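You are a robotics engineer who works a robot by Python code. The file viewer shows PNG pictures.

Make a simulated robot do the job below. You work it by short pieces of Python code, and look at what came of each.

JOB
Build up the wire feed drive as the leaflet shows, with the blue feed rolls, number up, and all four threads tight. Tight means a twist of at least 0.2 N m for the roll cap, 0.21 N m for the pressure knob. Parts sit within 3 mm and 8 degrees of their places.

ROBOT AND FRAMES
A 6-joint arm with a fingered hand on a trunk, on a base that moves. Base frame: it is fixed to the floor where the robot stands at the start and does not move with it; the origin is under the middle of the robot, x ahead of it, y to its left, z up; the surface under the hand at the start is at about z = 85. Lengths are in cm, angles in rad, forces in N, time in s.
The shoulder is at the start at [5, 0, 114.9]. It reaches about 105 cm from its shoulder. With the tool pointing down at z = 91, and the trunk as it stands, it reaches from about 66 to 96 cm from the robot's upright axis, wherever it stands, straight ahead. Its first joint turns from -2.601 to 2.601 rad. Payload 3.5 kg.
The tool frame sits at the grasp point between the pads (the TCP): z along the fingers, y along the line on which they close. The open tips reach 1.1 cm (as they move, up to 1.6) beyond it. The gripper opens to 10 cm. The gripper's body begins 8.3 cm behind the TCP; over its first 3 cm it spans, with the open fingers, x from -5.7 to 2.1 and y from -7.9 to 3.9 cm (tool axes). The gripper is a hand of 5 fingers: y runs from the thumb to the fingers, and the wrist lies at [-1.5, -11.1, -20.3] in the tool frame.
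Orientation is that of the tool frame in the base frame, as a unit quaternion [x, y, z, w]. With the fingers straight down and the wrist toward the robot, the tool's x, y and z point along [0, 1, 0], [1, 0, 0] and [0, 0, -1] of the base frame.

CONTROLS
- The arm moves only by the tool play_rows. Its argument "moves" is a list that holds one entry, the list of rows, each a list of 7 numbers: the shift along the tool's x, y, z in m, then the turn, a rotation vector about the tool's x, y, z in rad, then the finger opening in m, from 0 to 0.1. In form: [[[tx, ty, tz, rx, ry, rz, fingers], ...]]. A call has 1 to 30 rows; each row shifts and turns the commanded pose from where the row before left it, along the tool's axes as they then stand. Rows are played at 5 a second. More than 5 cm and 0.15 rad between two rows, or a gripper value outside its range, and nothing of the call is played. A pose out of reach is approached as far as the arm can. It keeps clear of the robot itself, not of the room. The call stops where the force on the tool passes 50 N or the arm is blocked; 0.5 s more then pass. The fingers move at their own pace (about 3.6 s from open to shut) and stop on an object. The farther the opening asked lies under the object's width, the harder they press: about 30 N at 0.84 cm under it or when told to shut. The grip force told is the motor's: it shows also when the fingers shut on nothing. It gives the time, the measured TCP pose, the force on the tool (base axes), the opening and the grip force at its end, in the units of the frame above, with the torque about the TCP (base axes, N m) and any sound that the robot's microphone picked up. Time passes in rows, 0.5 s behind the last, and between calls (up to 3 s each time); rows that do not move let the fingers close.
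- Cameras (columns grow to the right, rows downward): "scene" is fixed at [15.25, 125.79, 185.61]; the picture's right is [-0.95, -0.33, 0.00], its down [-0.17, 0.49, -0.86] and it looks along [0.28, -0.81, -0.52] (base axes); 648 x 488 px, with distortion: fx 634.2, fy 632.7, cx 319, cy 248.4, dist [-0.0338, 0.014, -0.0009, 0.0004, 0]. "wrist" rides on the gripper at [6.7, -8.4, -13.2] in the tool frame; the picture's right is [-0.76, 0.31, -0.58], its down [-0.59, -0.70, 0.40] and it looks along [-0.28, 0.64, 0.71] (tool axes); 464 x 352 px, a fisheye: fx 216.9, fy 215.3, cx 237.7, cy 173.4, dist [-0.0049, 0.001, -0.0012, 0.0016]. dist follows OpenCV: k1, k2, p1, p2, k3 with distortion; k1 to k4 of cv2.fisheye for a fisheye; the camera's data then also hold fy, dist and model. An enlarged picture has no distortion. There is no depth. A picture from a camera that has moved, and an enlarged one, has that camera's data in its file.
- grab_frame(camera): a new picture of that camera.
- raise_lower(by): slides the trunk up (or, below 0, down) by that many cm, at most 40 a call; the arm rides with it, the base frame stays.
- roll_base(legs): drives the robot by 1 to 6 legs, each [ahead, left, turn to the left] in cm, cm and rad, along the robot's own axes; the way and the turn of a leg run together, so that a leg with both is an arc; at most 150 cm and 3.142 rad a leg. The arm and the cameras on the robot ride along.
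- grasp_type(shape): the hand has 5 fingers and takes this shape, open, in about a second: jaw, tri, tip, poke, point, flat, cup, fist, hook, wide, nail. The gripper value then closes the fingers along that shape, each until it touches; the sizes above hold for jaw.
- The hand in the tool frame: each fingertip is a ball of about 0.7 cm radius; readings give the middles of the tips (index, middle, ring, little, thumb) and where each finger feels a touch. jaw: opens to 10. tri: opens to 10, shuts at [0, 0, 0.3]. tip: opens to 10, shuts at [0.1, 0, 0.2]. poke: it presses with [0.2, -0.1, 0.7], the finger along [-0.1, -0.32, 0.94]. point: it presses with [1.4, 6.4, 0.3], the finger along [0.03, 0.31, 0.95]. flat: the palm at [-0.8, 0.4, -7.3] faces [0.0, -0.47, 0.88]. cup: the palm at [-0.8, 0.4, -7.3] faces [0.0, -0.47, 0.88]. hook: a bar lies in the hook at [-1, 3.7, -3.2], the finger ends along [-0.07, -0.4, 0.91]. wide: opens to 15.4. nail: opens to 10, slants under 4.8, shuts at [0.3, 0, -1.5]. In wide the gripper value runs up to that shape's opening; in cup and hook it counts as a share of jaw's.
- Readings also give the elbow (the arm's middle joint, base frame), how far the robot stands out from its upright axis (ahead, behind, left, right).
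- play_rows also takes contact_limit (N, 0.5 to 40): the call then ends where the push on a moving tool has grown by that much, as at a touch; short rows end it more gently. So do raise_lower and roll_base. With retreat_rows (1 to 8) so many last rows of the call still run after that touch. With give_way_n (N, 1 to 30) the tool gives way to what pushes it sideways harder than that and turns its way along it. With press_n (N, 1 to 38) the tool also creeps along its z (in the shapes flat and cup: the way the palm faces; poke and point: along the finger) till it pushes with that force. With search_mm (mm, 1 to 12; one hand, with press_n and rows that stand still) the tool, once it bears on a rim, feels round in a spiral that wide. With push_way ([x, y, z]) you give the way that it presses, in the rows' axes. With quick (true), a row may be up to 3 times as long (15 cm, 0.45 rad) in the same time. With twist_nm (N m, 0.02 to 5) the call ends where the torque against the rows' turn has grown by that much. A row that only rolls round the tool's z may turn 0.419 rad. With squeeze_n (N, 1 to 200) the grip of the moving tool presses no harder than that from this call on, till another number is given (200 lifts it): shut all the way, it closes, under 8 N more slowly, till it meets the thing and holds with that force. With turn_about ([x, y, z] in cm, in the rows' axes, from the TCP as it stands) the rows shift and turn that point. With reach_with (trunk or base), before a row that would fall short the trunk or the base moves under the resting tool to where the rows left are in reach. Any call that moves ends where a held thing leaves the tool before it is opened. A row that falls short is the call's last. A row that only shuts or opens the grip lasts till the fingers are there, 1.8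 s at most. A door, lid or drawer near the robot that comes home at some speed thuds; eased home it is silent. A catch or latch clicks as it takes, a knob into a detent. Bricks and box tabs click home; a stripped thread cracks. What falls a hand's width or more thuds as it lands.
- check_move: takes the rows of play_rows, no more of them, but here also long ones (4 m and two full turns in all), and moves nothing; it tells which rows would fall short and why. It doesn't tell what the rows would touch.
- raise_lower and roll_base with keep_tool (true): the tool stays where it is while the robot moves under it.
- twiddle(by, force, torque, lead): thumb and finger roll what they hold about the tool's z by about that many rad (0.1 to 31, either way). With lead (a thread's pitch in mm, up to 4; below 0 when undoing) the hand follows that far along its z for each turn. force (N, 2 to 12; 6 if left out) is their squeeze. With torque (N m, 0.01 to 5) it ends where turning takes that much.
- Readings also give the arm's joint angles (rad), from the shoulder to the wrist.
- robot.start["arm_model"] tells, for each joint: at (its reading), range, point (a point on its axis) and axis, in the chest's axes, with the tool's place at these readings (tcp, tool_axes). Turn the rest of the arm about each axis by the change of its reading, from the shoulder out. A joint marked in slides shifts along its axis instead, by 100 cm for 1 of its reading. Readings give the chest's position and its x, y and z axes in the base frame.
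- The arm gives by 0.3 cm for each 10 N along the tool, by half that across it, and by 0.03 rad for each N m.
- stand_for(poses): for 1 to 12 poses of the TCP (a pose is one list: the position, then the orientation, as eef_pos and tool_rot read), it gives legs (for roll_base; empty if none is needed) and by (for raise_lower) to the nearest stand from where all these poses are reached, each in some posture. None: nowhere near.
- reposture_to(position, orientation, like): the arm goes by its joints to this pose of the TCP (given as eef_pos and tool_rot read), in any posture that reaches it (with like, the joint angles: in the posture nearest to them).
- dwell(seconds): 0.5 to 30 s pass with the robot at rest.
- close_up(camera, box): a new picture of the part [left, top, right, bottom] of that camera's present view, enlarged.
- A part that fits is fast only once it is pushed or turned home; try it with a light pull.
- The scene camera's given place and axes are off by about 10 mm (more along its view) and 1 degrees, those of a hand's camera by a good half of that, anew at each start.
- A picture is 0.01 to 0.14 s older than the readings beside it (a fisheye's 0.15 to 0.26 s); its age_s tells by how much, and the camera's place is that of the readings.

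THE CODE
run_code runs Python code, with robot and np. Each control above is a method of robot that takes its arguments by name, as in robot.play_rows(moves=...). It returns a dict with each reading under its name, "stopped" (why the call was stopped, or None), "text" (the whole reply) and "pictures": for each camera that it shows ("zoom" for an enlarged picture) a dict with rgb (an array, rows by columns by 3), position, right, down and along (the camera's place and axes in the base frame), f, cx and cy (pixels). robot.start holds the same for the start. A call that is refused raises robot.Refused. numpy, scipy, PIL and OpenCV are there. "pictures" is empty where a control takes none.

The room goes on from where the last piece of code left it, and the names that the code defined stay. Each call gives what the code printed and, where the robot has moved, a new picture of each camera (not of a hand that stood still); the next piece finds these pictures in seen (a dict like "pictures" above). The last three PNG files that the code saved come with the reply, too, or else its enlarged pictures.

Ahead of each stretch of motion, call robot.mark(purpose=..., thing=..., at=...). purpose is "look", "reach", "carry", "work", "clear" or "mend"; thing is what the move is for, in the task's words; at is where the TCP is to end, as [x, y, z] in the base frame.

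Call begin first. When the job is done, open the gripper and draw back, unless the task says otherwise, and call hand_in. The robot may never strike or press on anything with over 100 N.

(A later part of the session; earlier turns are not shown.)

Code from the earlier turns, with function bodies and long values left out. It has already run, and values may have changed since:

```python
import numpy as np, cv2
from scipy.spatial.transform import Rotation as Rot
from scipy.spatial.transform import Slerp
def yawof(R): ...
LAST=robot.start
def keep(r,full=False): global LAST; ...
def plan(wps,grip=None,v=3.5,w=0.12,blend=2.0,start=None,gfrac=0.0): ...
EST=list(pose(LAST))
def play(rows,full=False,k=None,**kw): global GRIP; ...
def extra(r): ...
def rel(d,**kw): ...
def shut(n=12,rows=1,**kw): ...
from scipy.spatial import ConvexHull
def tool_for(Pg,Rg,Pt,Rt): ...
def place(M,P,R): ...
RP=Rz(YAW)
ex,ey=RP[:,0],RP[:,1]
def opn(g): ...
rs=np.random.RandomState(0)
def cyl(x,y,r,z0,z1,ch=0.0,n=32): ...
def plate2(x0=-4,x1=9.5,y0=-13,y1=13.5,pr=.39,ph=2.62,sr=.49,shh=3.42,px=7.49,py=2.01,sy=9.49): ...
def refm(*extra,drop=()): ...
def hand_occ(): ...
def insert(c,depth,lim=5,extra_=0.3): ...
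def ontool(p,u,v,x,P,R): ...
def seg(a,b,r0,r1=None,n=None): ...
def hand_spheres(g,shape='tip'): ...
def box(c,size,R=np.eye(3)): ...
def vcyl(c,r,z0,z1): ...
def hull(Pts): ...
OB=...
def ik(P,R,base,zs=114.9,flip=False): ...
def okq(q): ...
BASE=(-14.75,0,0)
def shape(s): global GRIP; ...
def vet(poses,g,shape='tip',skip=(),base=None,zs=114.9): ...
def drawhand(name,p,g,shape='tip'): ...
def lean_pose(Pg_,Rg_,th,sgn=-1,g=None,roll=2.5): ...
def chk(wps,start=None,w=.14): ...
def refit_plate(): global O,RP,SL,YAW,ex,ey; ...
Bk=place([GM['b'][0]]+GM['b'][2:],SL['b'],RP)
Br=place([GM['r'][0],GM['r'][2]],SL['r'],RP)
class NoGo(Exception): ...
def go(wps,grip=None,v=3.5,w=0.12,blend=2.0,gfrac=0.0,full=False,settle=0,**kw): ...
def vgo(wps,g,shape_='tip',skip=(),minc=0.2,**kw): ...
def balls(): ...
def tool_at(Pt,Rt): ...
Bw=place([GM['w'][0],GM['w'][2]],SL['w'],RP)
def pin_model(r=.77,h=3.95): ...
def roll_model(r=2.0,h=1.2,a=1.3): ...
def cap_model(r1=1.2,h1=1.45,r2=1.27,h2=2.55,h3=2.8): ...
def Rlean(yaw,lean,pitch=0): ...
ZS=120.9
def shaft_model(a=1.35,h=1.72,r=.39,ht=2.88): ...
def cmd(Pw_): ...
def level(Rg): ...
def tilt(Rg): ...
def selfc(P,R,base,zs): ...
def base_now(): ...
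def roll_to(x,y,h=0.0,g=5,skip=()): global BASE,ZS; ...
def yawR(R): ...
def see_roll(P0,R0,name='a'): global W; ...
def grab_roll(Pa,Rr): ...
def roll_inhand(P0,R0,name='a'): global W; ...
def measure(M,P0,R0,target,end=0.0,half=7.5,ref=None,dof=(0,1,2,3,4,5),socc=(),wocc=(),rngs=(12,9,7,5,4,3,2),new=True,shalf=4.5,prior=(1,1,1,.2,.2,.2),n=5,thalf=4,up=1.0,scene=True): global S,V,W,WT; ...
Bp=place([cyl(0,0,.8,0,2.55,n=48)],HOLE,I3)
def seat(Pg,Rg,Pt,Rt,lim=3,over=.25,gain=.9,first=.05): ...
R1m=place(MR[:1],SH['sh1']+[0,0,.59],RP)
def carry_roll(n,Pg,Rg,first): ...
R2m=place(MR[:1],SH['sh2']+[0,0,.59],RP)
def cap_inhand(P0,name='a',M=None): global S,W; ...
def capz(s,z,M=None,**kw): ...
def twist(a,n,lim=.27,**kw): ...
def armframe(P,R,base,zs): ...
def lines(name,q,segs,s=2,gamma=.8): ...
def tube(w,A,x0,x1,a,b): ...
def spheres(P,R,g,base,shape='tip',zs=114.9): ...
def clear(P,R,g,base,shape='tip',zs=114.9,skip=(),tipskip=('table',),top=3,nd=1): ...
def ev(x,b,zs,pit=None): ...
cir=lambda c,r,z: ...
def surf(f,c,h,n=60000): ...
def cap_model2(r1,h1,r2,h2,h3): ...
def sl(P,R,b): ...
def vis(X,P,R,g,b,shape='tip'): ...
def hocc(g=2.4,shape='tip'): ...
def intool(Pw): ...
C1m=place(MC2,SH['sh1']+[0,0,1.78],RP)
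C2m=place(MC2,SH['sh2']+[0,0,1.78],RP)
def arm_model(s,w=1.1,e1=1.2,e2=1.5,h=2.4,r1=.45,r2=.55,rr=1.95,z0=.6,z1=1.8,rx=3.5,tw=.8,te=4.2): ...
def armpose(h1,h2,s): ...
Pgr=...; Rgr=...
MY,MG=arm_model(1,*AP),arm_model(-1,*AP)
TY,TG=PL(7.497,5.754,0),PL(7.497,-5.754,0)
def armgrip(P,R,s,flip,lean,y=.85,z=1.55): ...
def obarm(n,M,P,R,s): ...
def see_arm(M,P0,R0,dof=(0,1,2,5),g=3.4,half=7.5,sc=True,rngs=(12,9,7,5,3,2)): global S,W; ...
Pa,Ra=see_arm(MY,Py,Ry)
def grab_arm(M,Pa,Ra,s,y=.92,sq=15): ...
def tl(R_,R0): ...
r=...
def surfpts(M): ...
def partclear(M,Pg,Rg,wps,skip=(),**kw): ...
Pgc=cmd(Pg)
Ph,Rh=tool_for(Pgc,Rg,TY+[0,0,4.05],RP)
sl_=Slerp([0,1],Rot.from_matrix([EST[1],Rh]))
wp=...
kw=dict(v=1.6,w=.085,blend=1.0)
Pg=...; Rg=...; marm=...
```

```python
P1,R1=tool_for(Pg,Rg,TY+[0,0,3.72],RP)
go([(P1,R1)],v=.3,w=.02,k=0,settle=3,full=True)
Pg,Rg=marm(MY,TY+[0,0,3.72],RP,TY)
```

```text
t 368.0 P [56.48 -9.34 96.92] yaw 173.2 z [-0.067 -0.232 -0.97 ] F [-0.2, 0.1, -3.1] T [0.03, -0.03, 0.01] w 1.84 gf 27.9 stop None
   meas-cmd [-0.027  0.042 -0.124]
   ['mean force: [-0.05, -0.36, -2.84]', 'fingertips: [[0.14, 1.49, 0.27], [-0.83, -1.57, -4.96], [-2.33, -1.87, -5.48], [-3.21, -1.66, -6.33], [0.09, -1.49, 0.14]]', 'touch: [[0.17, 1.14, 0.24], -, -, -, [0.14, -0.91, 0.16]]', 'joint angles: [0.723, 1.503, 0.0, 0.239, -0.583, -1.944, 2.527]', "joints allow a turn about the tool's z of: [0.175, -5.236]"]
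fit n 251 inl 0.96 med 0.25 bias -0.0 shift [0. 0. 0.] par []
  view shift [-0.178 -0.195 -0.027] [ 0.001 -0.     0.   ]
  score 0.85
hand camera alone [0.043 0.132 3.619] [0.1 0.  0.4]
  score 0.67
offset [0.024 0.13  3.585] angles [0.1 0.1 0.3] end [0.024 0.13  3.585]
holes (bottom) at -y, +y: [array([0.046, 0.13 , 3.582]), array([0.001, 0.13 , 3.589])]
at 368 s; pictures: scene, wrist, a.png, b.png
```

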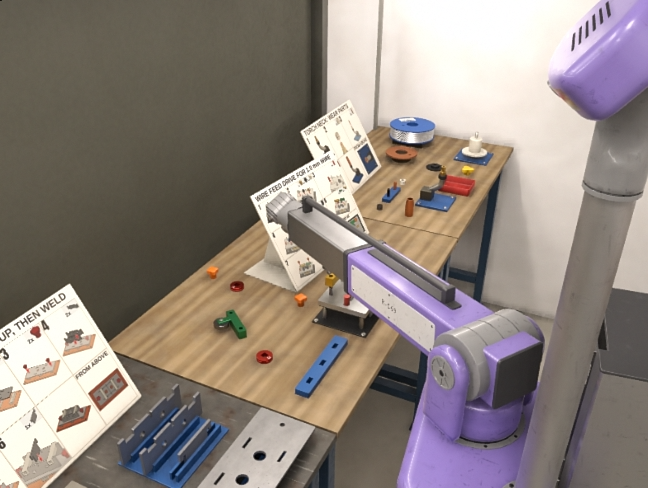

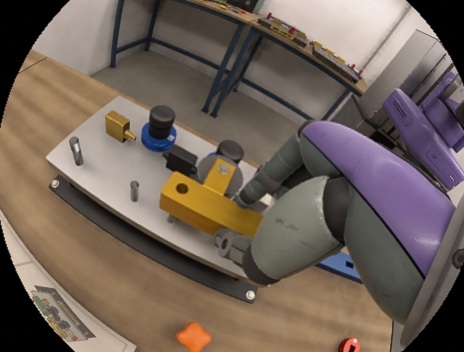

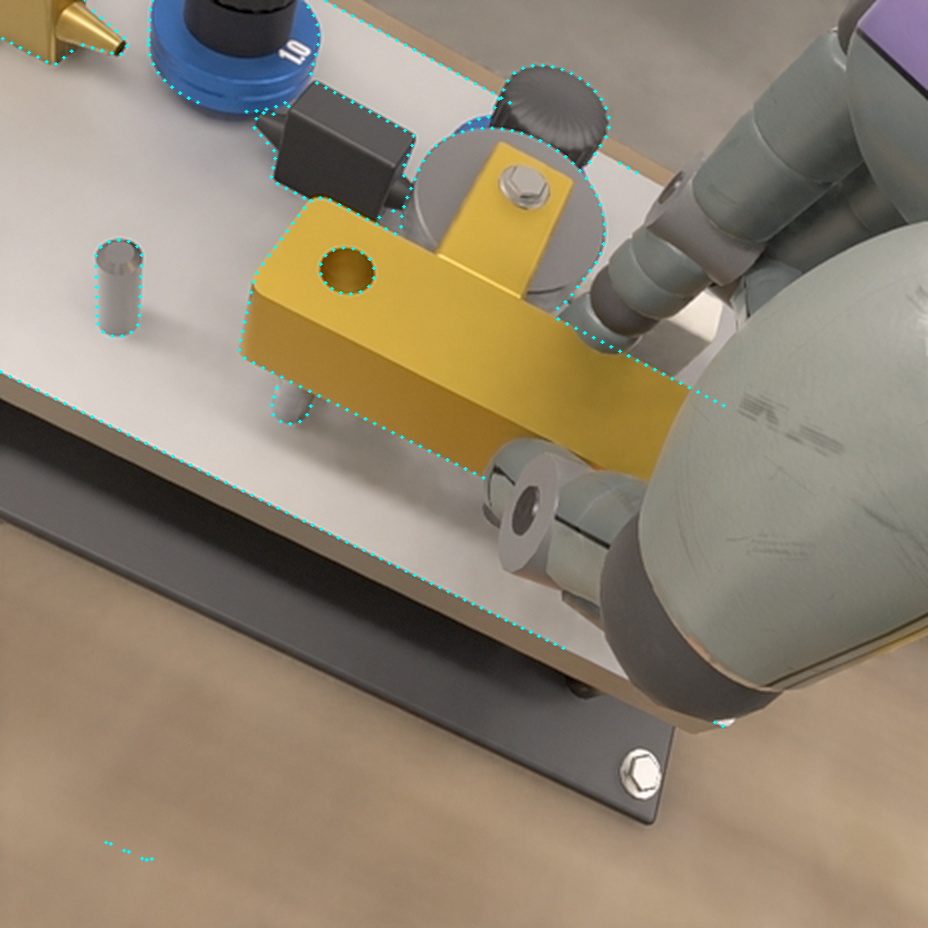

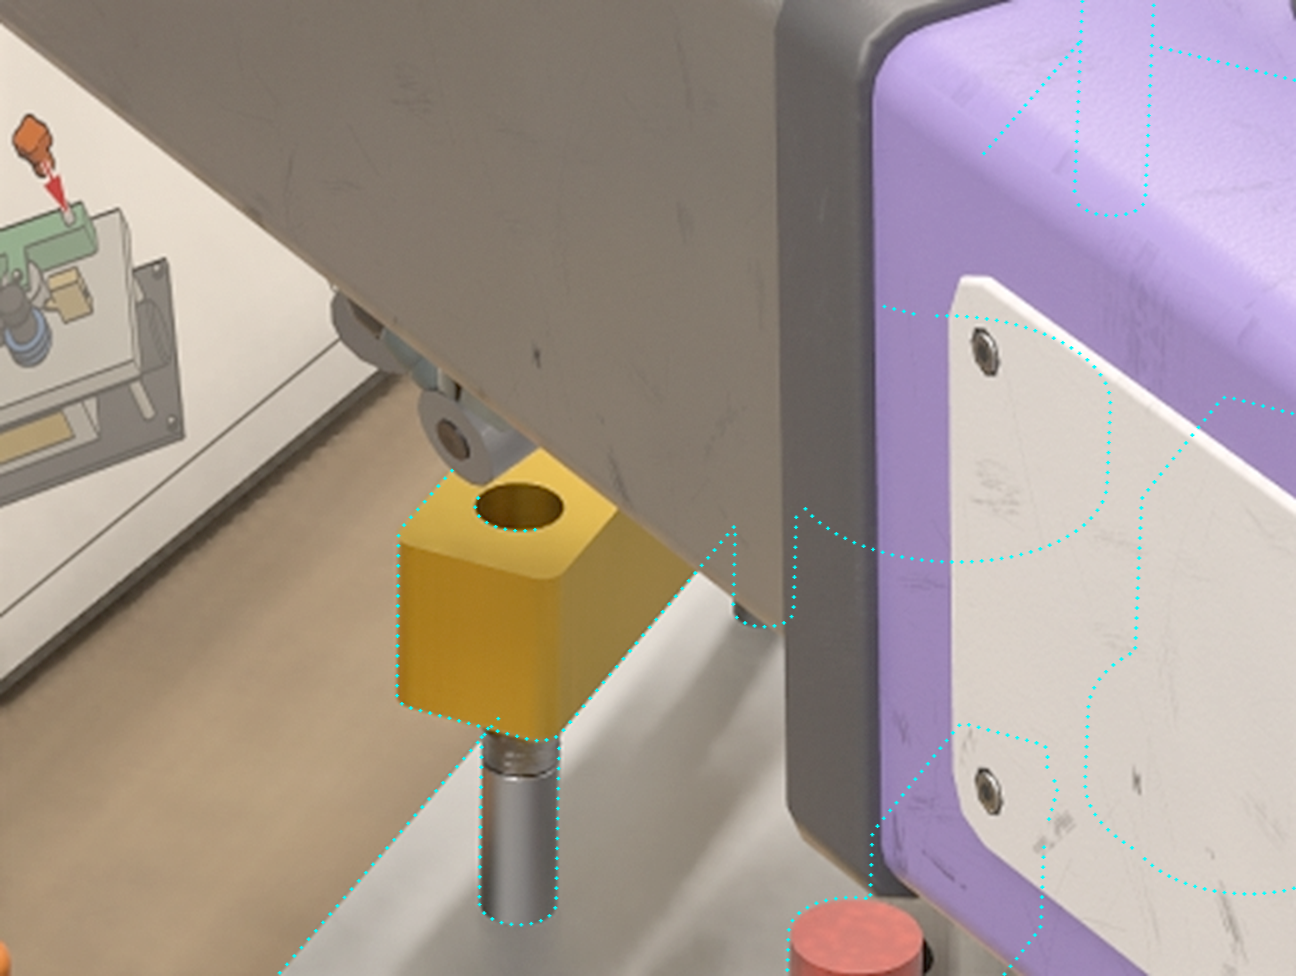

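```python
zz=Pg[2]-TY[2];d=seat(Pg,Rg,TY,RP,lim=3.5,first=.02)
Pg,Rg=marm(MY,TY+[0,0,zz-d],RP,TY)
```

```text
t 370.8 P [56.59 -9.47 95.41] yaw 173.2 z [-0.067 -0.232 -0.97 ] F [-1.1, 0.6, -2.7] T [0.03, -0.01, -0.05] w 1.78 gf 28.2 stop stopped in row 11: the force on the tool changed by as much as was asked; the commanded pose now lies on the row's line, as far along as the tool got
   meas-cmd [0.117 0.025 2.202]
   ['fingertips: [[0.14, 1.49, 0.27], [-0.83, -1.57, -4.96], [-2.33, -1.87, -5.48], [-3.21, -1.66, -6.33], [0.01, -1.51, 0.22]]', 'touch: [[0.1, 1.07, 0.39], -, -, -, [0.01, -1.19, 0.34]]', 'joint angles: [0.724, 1.484, 0.0, 0.241, -0.579, -1.927, 2.539]', "joints allow a turn about the tool's z of: [0.349, -5.411]", "stopped in row 11: the force on the tool changed by as much as was asked; the commanded pose now lies on the row's line, as far along as the tool got"]
went 1.51 of 3.59
fit n 262 inl 0.97 med 0.24 bias -0.01 shift [0. 0. 0.] par []
  view shift [-0.134 -0.173  0.041] [ 0. -0.  0.]
  score 0.85
hand camera alone [0.013 0.053 2.15 ] [0.7 1.5 0.9]
  score 0.66
offset [-0.016  0.045  2.099] angles [0.4 1.7 0.9] end [-0.016  0.045  2.099]
holes (bottom) at -y, +y: [array([0.044, 0.045, 2.069]), array([-0.077,  0.044,  2.128])]
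at 371 s; pictures: scene, wrist, a.png, b.png
```

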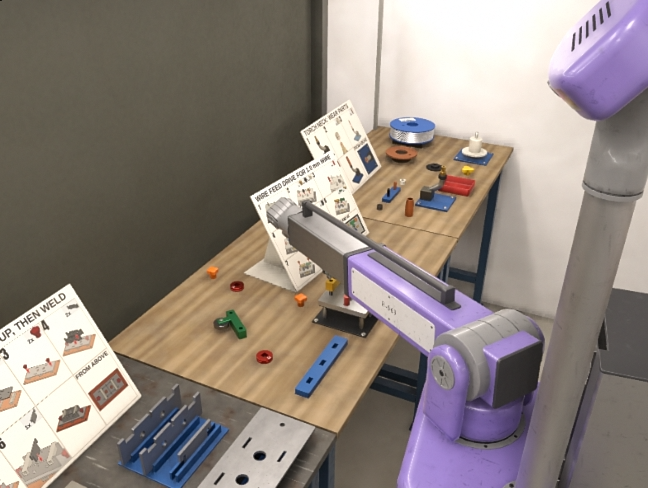

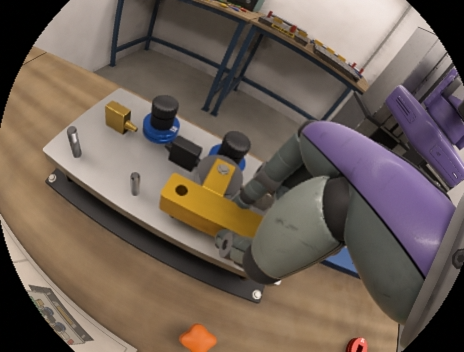

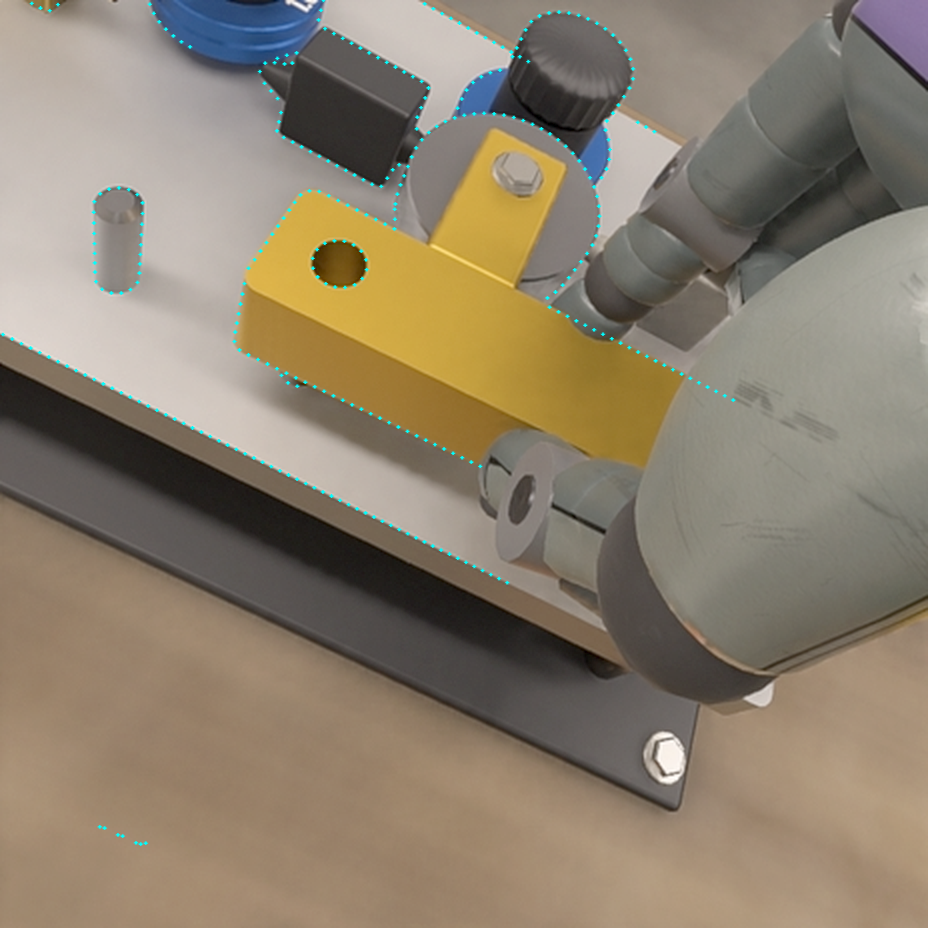

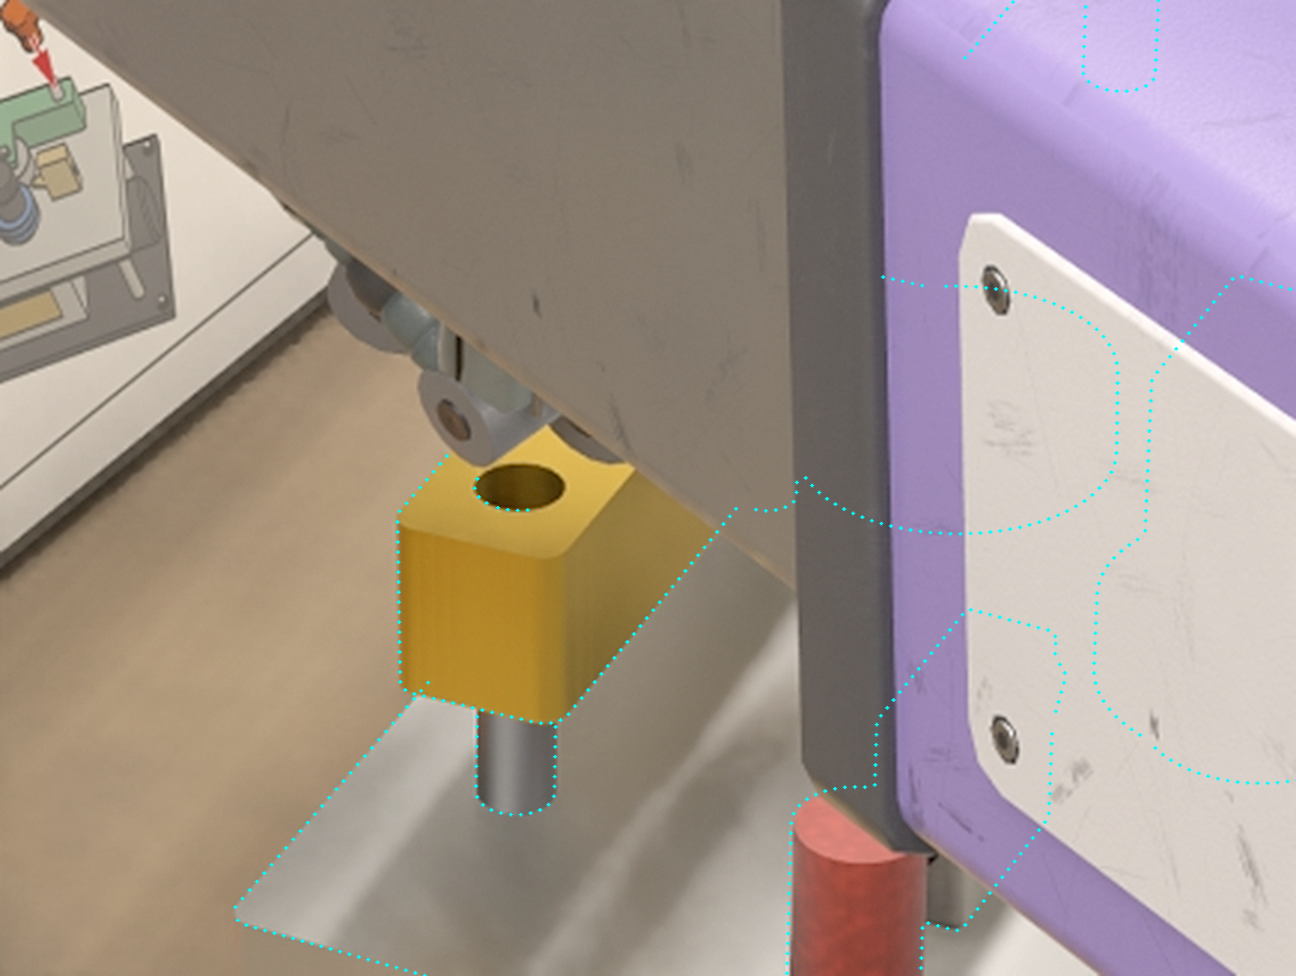

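```python
z0=LAST['eef_pos'][2];zz=Pg[2]-TY[2]
insert(-.14*ex-.02*ey,zz,lim=4.5,extra_=.2);d=z0-LAST['eef_pos'][2];print(d)
Pg,Rg=marm(MY,TY+[0,0,max(0,zz-d)],RP,TY)
```

```text
t 374.5 P [56.6  -9.45 93.48] yaw 173.2 z [-0.065 -0.231 -0.971] F [0.8, 0.1, -0.2] T [0.01, -0.07, -0.03] w 1.79 gf 27.9 stop stopped in row 13: the force on the tool changed by as much as was asked; the commanded pose now lies on the row's line, as far along as the tool got
   meas-cmd [0.137 0.022 0.369]
   ['fingertips: [[0.14, 1.49, 0.27], [-0.83, -1.57, -4.96], [-2.33, -1.87, -5.48], [-3.21, -1.66, -6.33], [-0.01, -1.7, 0.25]]', 'touch: [[0.11, 1.11, 0.33], -, -, -, [0.02, -1.15, 0.24]]', 'joint angles: [0.724, 1.454, 0.0, 0.243, -0.572, -1.901, 2.555]', "joints allow a turn about the tool's z of: [0.524, -5.411]", "stopped in row 13: the force on the tool changed by as much as was asked; the commanded pose now lies on the row's line, as far along as the tool got"]
1.9299999999999926
fit n 232 inl 0.97 med 0.25 bias -0.01 shift [0. 0. 0.] par []
  view shift [-0.154 -0.157 -0.057] [-0.001 -0.001 -0.   ]
  score 0.76
hand camera alone [0.005 0.047 0.054] [-0.1  1.2  0.3]
  score 0.60
offset [-0.006  0.035  0.013] angles [-0.3  1.2  0.2] end [-0.006  0.035  0.013]
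holes (bottom) at -y, +y: [array([0.005, 0.035, 0.03 ]), array([-0.018,  0.035, -0.004])]
at 375 s; pictures: scene, wrist, a.png, b.png
```

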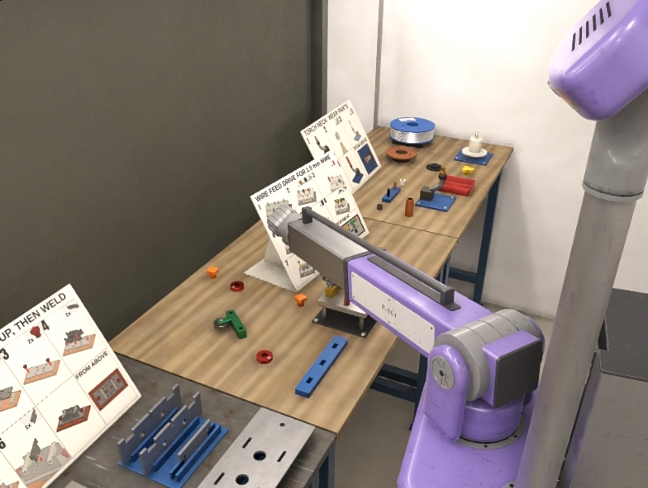

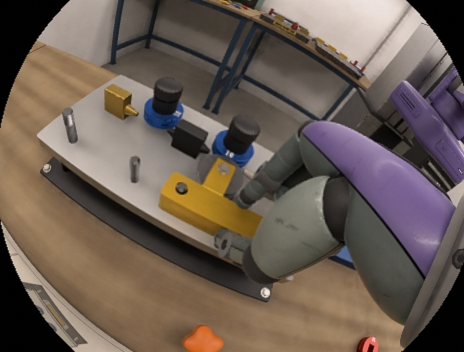

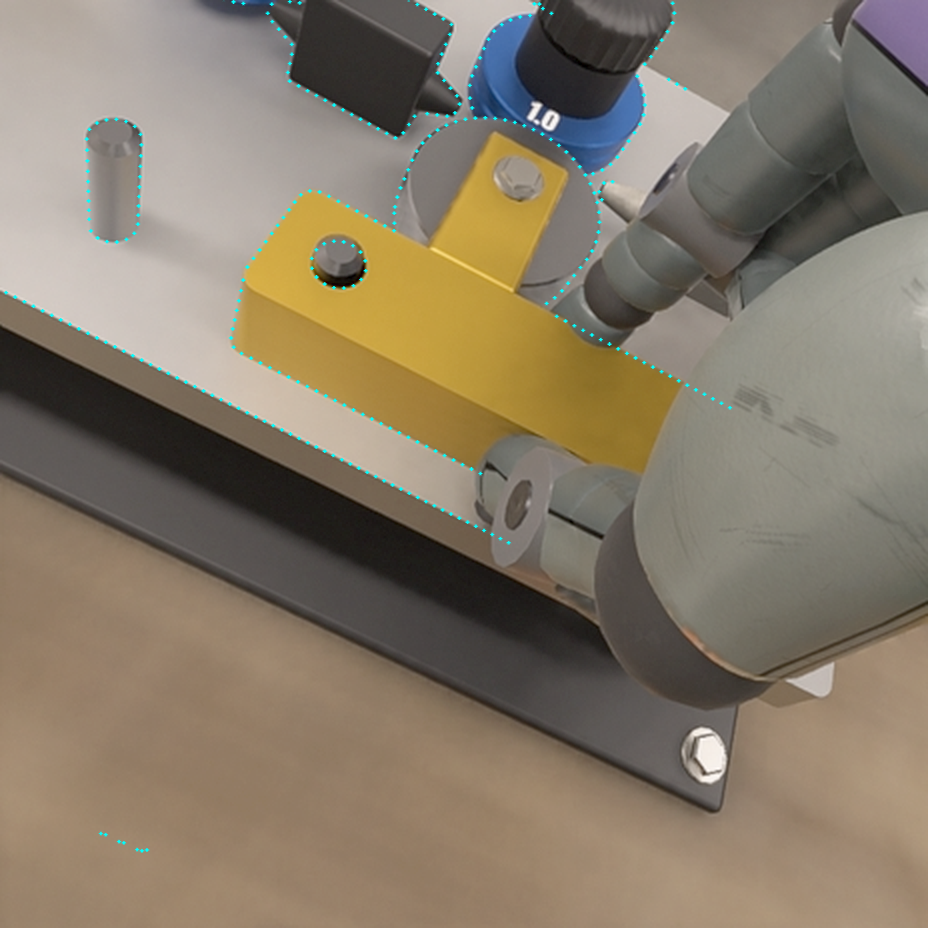

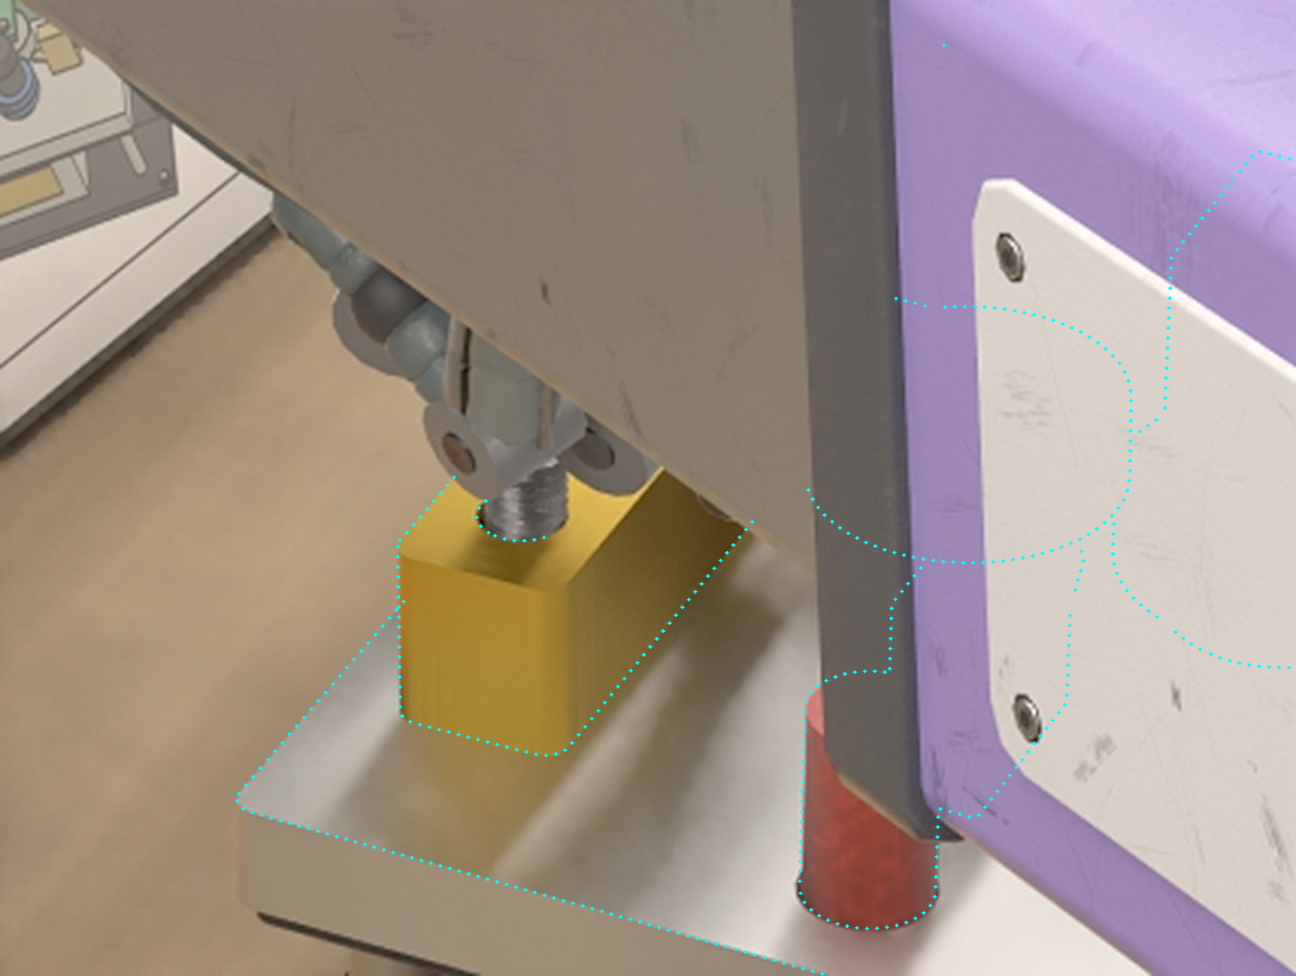

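```python
obarm('yarm',MY,TY,RP,1);Ym=place(MY[:3],TY,RP);REF=refm(Bk,Br,Bw,Bp,R1m,R2m,C1m,C2m,Ym,drop=(0,1,2,3))
robot.mark(purpose='clear',thing='yellow pressure arm',at=[float(x) for x in EST[0]+[0,0,4]])
play([[0,0,0,0,0,0,.027]],full=True)
Pp,Rp=armgrip(Pgr,Rgr,-1,0,4,y=1.0);print(clear(Pp,Rp,3.0,BASE,'tip',ZS))
robot.mark(purpose='reach',thing='green pressure arm',at=[float(x) for x in Pp])
sl_=Slerp([0,1],Rot.from_matrix([EST[1],Rp]))
vgo([(EST[0]+[0,0.05,3.9],None),(np.array([64,-3,98]),sl_(.4).as_matrix()),(Pp+[0,0,6],Rp),(Pp+[0,0,2.4],Rp)],3.0,skip=('yarm','yarmr'),v=3,grip=3.4,gfrac=.4,blend=1.2,settle=3,full=True)
Pa,Ra=see_arm(MG,Pgr,Rgr)
```

```text
t 376.1 P [56.6  -9.49 93.44] yaw 173.1 z [-0.058 -0.227 -0.972] F [-0.8, -0.2, -0.5] T [-0.02, 0.01, 0.0] w 2.62 gf 0.2 stop None
   meas-cmd [ 0.   -0.04 -0.04]
   ['mean force: [0.17, -0.16, 0.46]', 'fingertips: [[0.11, 2.1, 0.42], [-0.93, -1.24, -3.72], [-2.35, -1.89, -4.72], [-3.32, -1.65, -5.42], [0.02, -2.12, 0.29]]', 'joint angles: [0.726, 1.456, 0.0, 0.241, -0.565, -1.897, 2.555]', "joints allow a turn about the tool's z of: [0.524, -5.411]"]
[(0.1, 'garmr', 'ttip'), (0.3, 'garm', 'ttip'), (0.9, 'garmt', 'thumb')]
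q min [ 0.37  1.42  0.24 -0.6  -1.94  1.94] max [ 0.72  1.52  0.28 -0.57 -1.75  2.55] step [0.04 0.03 0.01 0.01 0.03 0.08] ok True
clear [(1.0, 'yarmt', 'itip', 0), (1.2, 'garm', 'ttip', 13), (1.5, 'garmt', 'ttip', 13), (1.6, 'garmr', 'ttip', 13)] 14 rows
t 379.6 P [77.61  7.49 89.04] yaw -135.1 z [-0.047  0.048 -0.998] F [0.9, 0.3, -0.1] T [-0.01, 0.01, 0.0] w 2.99 gf 0.1 stop None
   meas-cmd [-0.033 -0.149 -0.264]
   ['mean force: [0.42, 0.0, -0.26]', 'fingertips: [[0.04, 2.42, 0.36], [-0.88, -1.29, -3.18], [-2.32, -1.75, -4.13], [-3.42, -1.58, -4.95], [0.03, -2.52, 0.31]]', 'joint angles: [0.375, 1.422, 0.0, 0.283, -0.565, -1.744, 1.962]', "joints allow a turn about the tool's z of: [0.524, -3.84]"]
  score 0.79
seen [ 0.144  0.277 -0.032] rot [ 0.     0.    -0.036] pinch in part [ 0.427 -0.826  3.718]
at 380 s; pictures: scene, wrist, a.png, b.png
```

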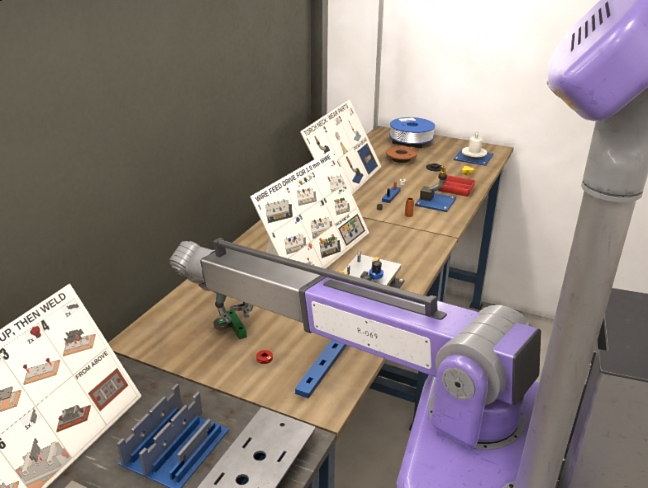

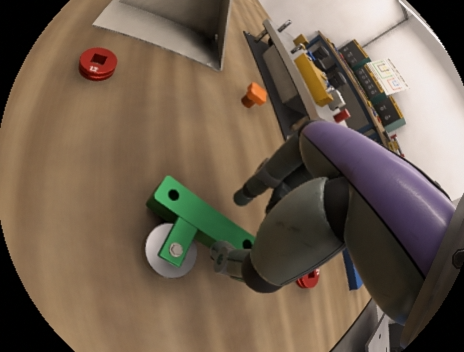

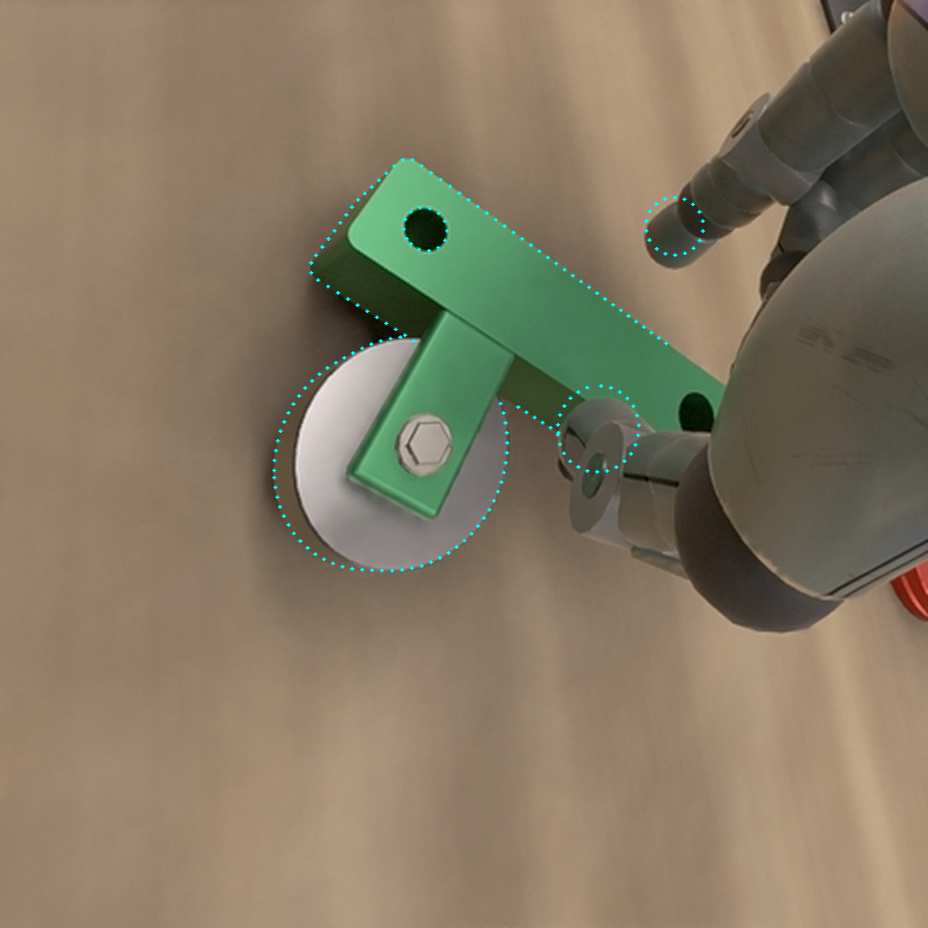

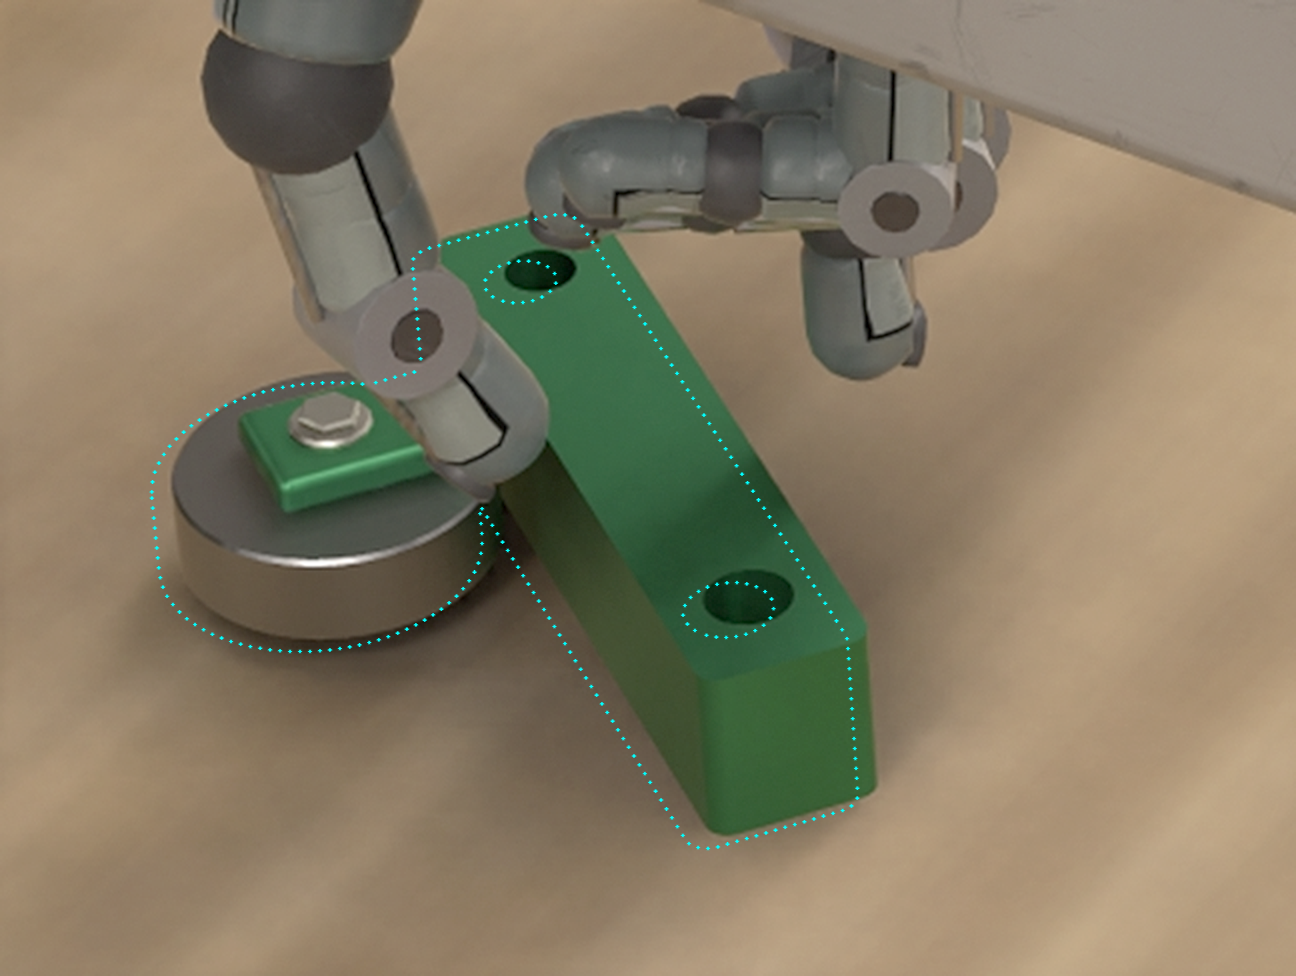

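```python
grab_arm(MG,.45*Pa+.55*Pgr,Ra,-1,y=1.0,sq=25)
robot.mark(purpose='carry',thing='green pressure arm',at=[float(x) for x in armgrip(TG,RP,-1,0,0)[0]])
rel([0,0,1.2],v=.4,settle=3,full=True,k=0)
Pg,Rg=see_arm(MG,Pa+[0,0,1.2],Ra@Rot.from_euler('x',-3,degrees=True).as_matrix(),dof=range(6),g=2.2);print('>>',tl(Rg,Ra))
```

```text
t 381.9 P [77.6   7.81 87.14] yaw -135.1 z [-0.045  0.047 -0.998] F [0.2, -0.5, -0.3] T [0.01, 0.0, 0.04] w 2.79 gf 0.1 stop None
   meas-cmd [-0.101 -0.03   0.016]
   ['fingertips: [[-0.05, 2.22, 0.42], [-0.88, -1.29, -3.18], [-2.32, -1.75, -4.13], [-3.42, -1.58, -4.95], [-0.03, -2.36, 0.27]]', 'joint angles: [0.372, 1.396, 0.0, 0.284, -0.562, -1.723, 1.977]', "joints allow a turn about the tool's z of: [0.524, -3.84]"]
t 383.9 P [77.63  7.79 87.12] yaw -135.1 z [-0.048  0.046 -0.998] F [-0.8, 0.4, 0.7] T [-0.04, 0.0, -0.01] w 1.98 gf 25.1 stop None
   meas-cmd [-0.071 -0.05  -0.004]
   ['mean force: [0.05, 0.24, 0.14]', 'fingertips: [[0.12, 1.55, 0.31], [-0.84, -1.66, -4.58], [-2.35, -1.97, -5.35], [-3.14, -1.71, -6.22], [0.04, -1.47, 0.21]]', 'touch: [[0.08, 1.2, 0.28], -, -, -, [0.06, -1.0, 0.2]]', 'joint angles: [0.372, 1.396, 0.0, 0.286, -0.564, -1.723, 1.977]', "joints allow a turn about the tool's z of: [0.524, -3.84]"]
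t 385.6 P [77.79  7.7  88.34] yaw -135.1 z [-0.047  0.048 -0.998] F [-0.5, 0.1, -3.6] T [0.01, 0.02, 0.02] w 1.86 gf 24.6 stop None
   meas-cmd [ 0.096 -0.135  0.017]
   ['mean force: [0.25, 0.11, -2.6]', 'fingertips: [[0.12, 1.42, 0.26], [-0.77, -1.55, -5.0], [-2.3, -1.89, -5.36], [-3.14, -1.71, -6.22], [0.04, -1.47, 0.21]]', 'touch: [[0.0, 1.16, 0.28], -, -, -, [0.0, -0.99, 0.23]]', 'joint angles: [0.372, 1.412, 0.0, 0.284, -0.564, -1.737, 1.969]', "joints allow a turn about the tool's z of: [0.524, -3.84]"]
  score 0.86
seen [-0.218  0.092 -0.037] rot [-1.998  0.367  0.461] pinch in part [ 0.045 -0.785  1.794]
>> [-5.    0.38  0.45]
at 386 s; pictures: scene, wrist, a.png, b.png
```

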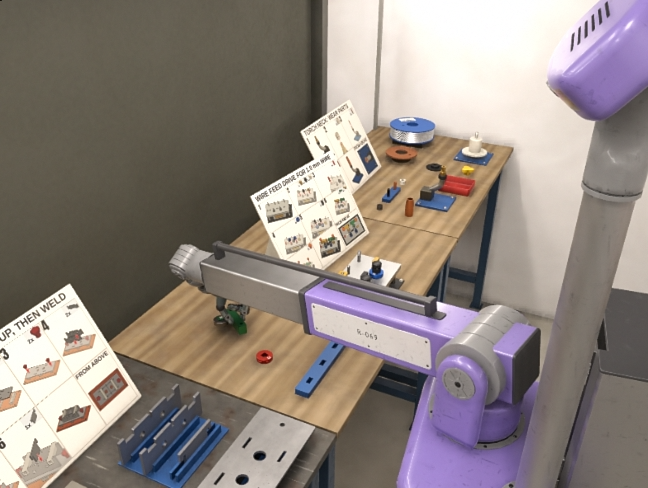

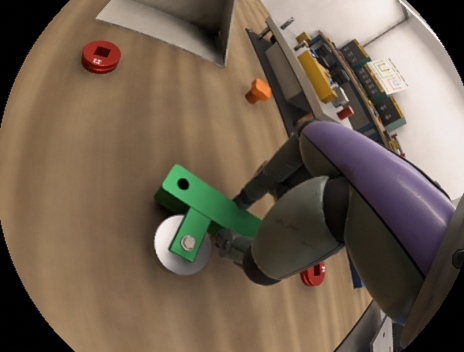

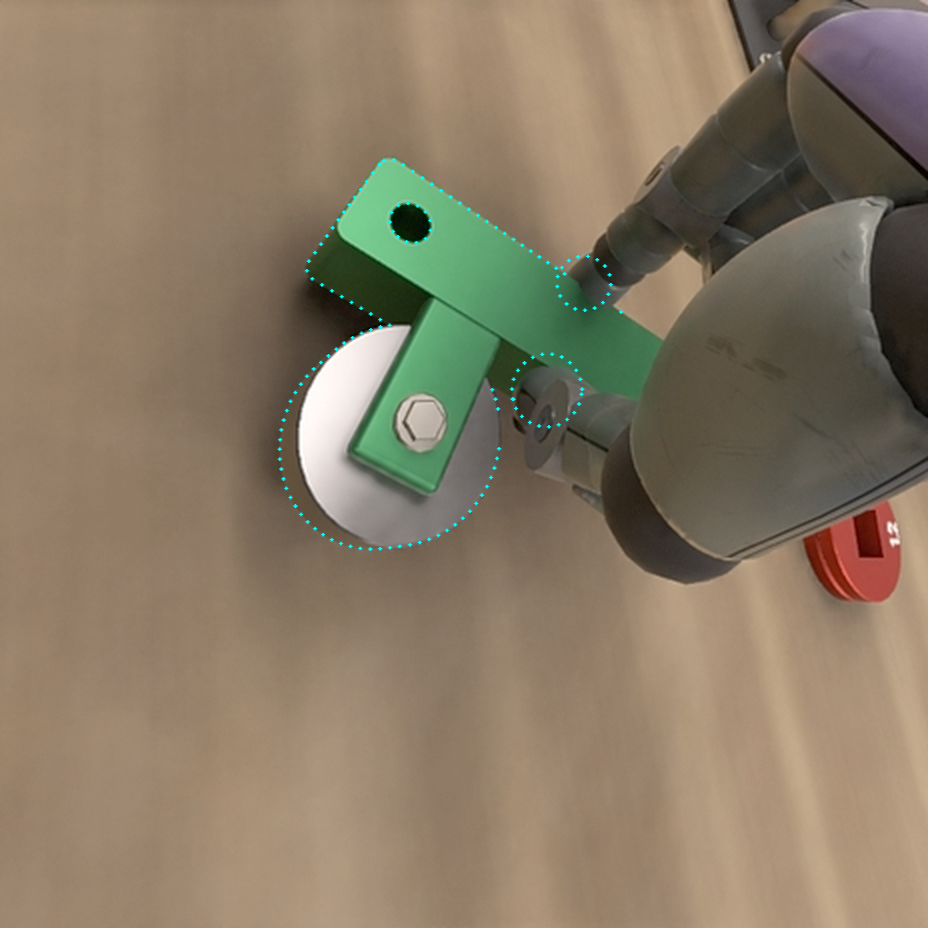

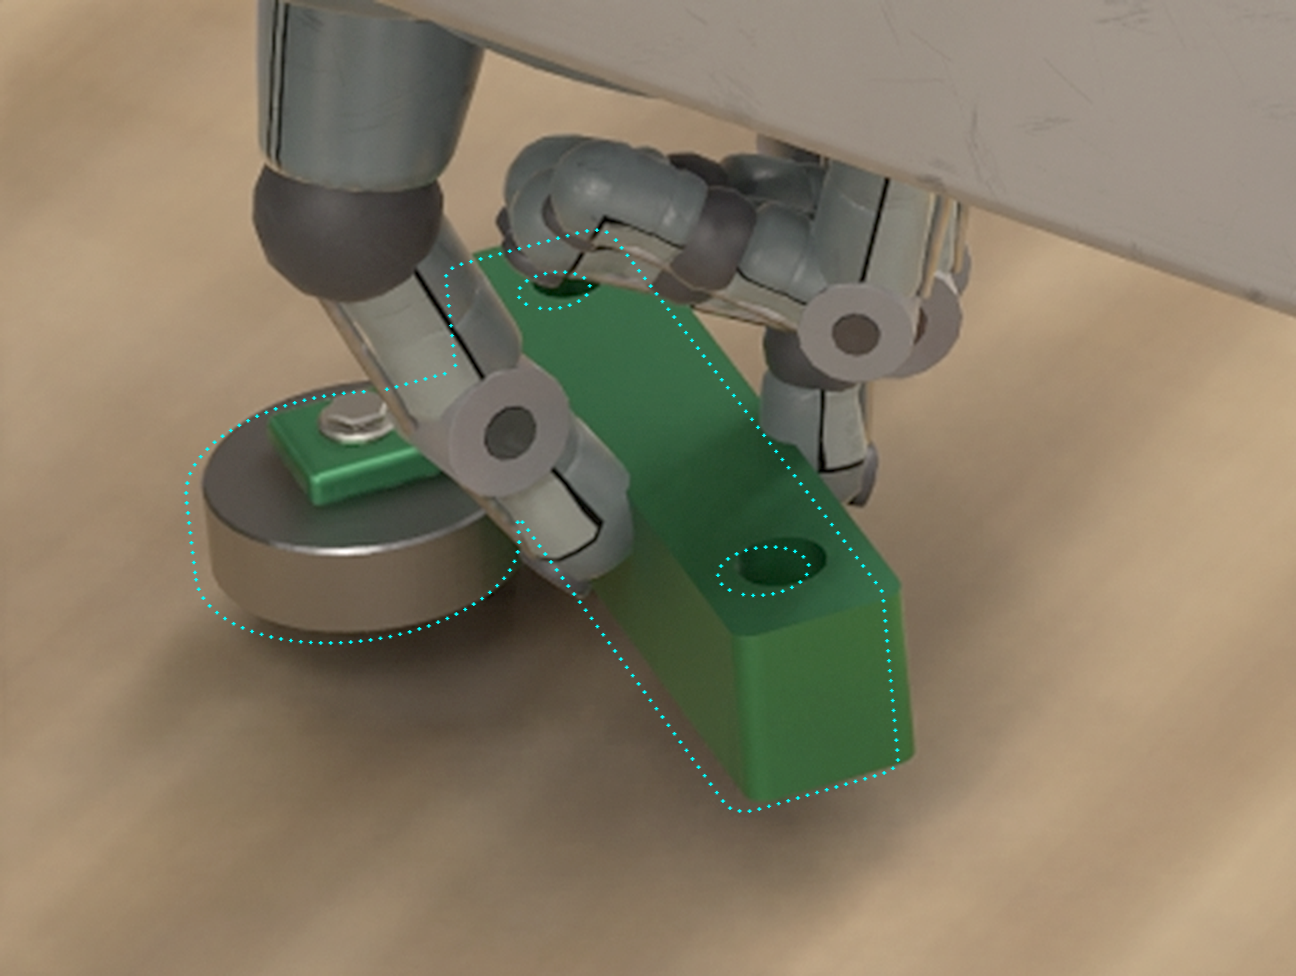

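```python
for k in('garm','garmr','garmt'): OB.pop(k)
Pgc=cmd(Pg)-[.08,.12,0]
Ph,Rh=tool_for(Pgc,Rg,TG+[0.1,0,4.15],RP);print(Ph,yawof(Rh),ik(Ph,Rh,BASE,ZS)[0],selfc(Ph,Rh,BASE,ZS),selfc(Ph+[0,0,2],Rh,BASE,ZS))
sl_=Slerp([0,1],Rot.from_matrix([EST[1],Rh]))
wp=[(np.array([77,6.5,92.5]),sl_(.06).as_matrix()),(np.array([67,-8,98.8]),sl_(.55).as_matrix()),(Ph+[1.6,.6,1.5],sl_(.97).as_matrix()),(Ph+[0,0,.8],Rh),(Ph,Rh)]
kw=dict(v=2,w=.09,blend=1.0)
if partclear(MG,Pgc,Rg,wp,**kw)>.3:
    vgo(wp,2.2,settle=4,full=True,**kw)
    Pg,Rg=marm(MG,TG+[0.1,0,4.15],RP,TG)
```

```text
[ 54.889 -22.453  97.829] -7.672961134156018 [ 1.167  1.534  0.234  0.592 -1.233 -1.134] -0.012974168904493322 -0.1268800900952507
part [(0.65, 'st2', 27), (0.83, 'capB', 27), (1.33, 'table', 0), (1.45, 'pv2', 27), (2.0, 'gblack', 27)]
q min [ 0.37  1.42  0.14 -0.63 -1.73 -1.14] max [ 1.17  1.55  0.28  0.59 -0.92  1.94] step [0.04 0.02 0.02 0.1  0.07 0.17] ok True
clear [(3.2, 'st2', 'ttip', 27), (3.6, 'gbrass', 'ttip', 27), (3.9, 'capB', 'thumb', 27), (4.1, 'pv2', 'ttip', 23)] 28 rows
t 392.8 P [ 54.77 -22.61  97.83] yaw -8.0 z [ 0.01   0.019 -1.   ] F [-0.6, -0.2, -2.8] T [0.01, -0.03, -0.01] w 1.92 gf 24.9 stop None
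   meas-cmd [-0.119 -0.157  0.001]
   ['mean force: [0.07, -0.03, -2.83]', 'fingertips: [[0.12, 1.42, 0.26], [-0.77, -1.55, -5.0], [-2.32, -1.9, -5.51], [-3.18, -1.61, -6.28], [0.04, -1.47, 0.21]]', 'touch: [[0.09, 1.05, 0.28], -, -, -, [-0.02, -1.04, 0.16]]', 'joint angles: [1.169, 1.532, 0.0, 0.232, 0.593, -1.229, -1.131]', "joints allow a turn about the tool's z of: [2.967, -0.873]"]
t 393.2 P [ 54.77 -22.61  97.83] yaw -8.0 z [ 0.01   0.019 -1.   ] F [0.0, -0.7, -2.8] T [-0.03, 0.02, -0.01] w 1.92 gf 24.9 stop None
   meas-cmd [-0.084 -0.11   0.001]
   ['mean force: [-0.02, 0.06, -2.9]', 'fingertips: [[0.12, 1.42, 0.26], [-0.77, -1.55, -5.0], [-2.32, -1.9, -5.51], [-3.18, -1.61, -6.28], [0.04, -1.47, 0.21]]', 'touch: [[0.08, 1.14, 0.32], -, -, -, [-0.04, -1.1, 0.14]]', 'joint angles: [1.169, 1.532, 0.0, 0.232, 0.593, -1.229, -1.131]', "joints allow a turn about the tool's z of: [2.967, -0.873]"]
fit n 383 inl 0.79 med 0.44 bias -0.1 shift [0. 0. 0.] par []
  view shift [-0.024  0.014  0.153] [ 0.002 -0.     0.   ]
  score 0.83
hand camera alone [-0.069 -0.025  4.212] [ 0.5 -1.   0.1]
  score 0.77
offset [-0.052 -0.032  4.119] angles [ 0.4 -0.2  0. ] end [-0.052 -0.032  4.119]
holes (bottom) at -y, +y: [array([-0.051, -0.032,  4.092]), array([-0.053, -0.032,  4.146])]
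at 393 s; pictures: scene, wrist, a.png, b.png
```

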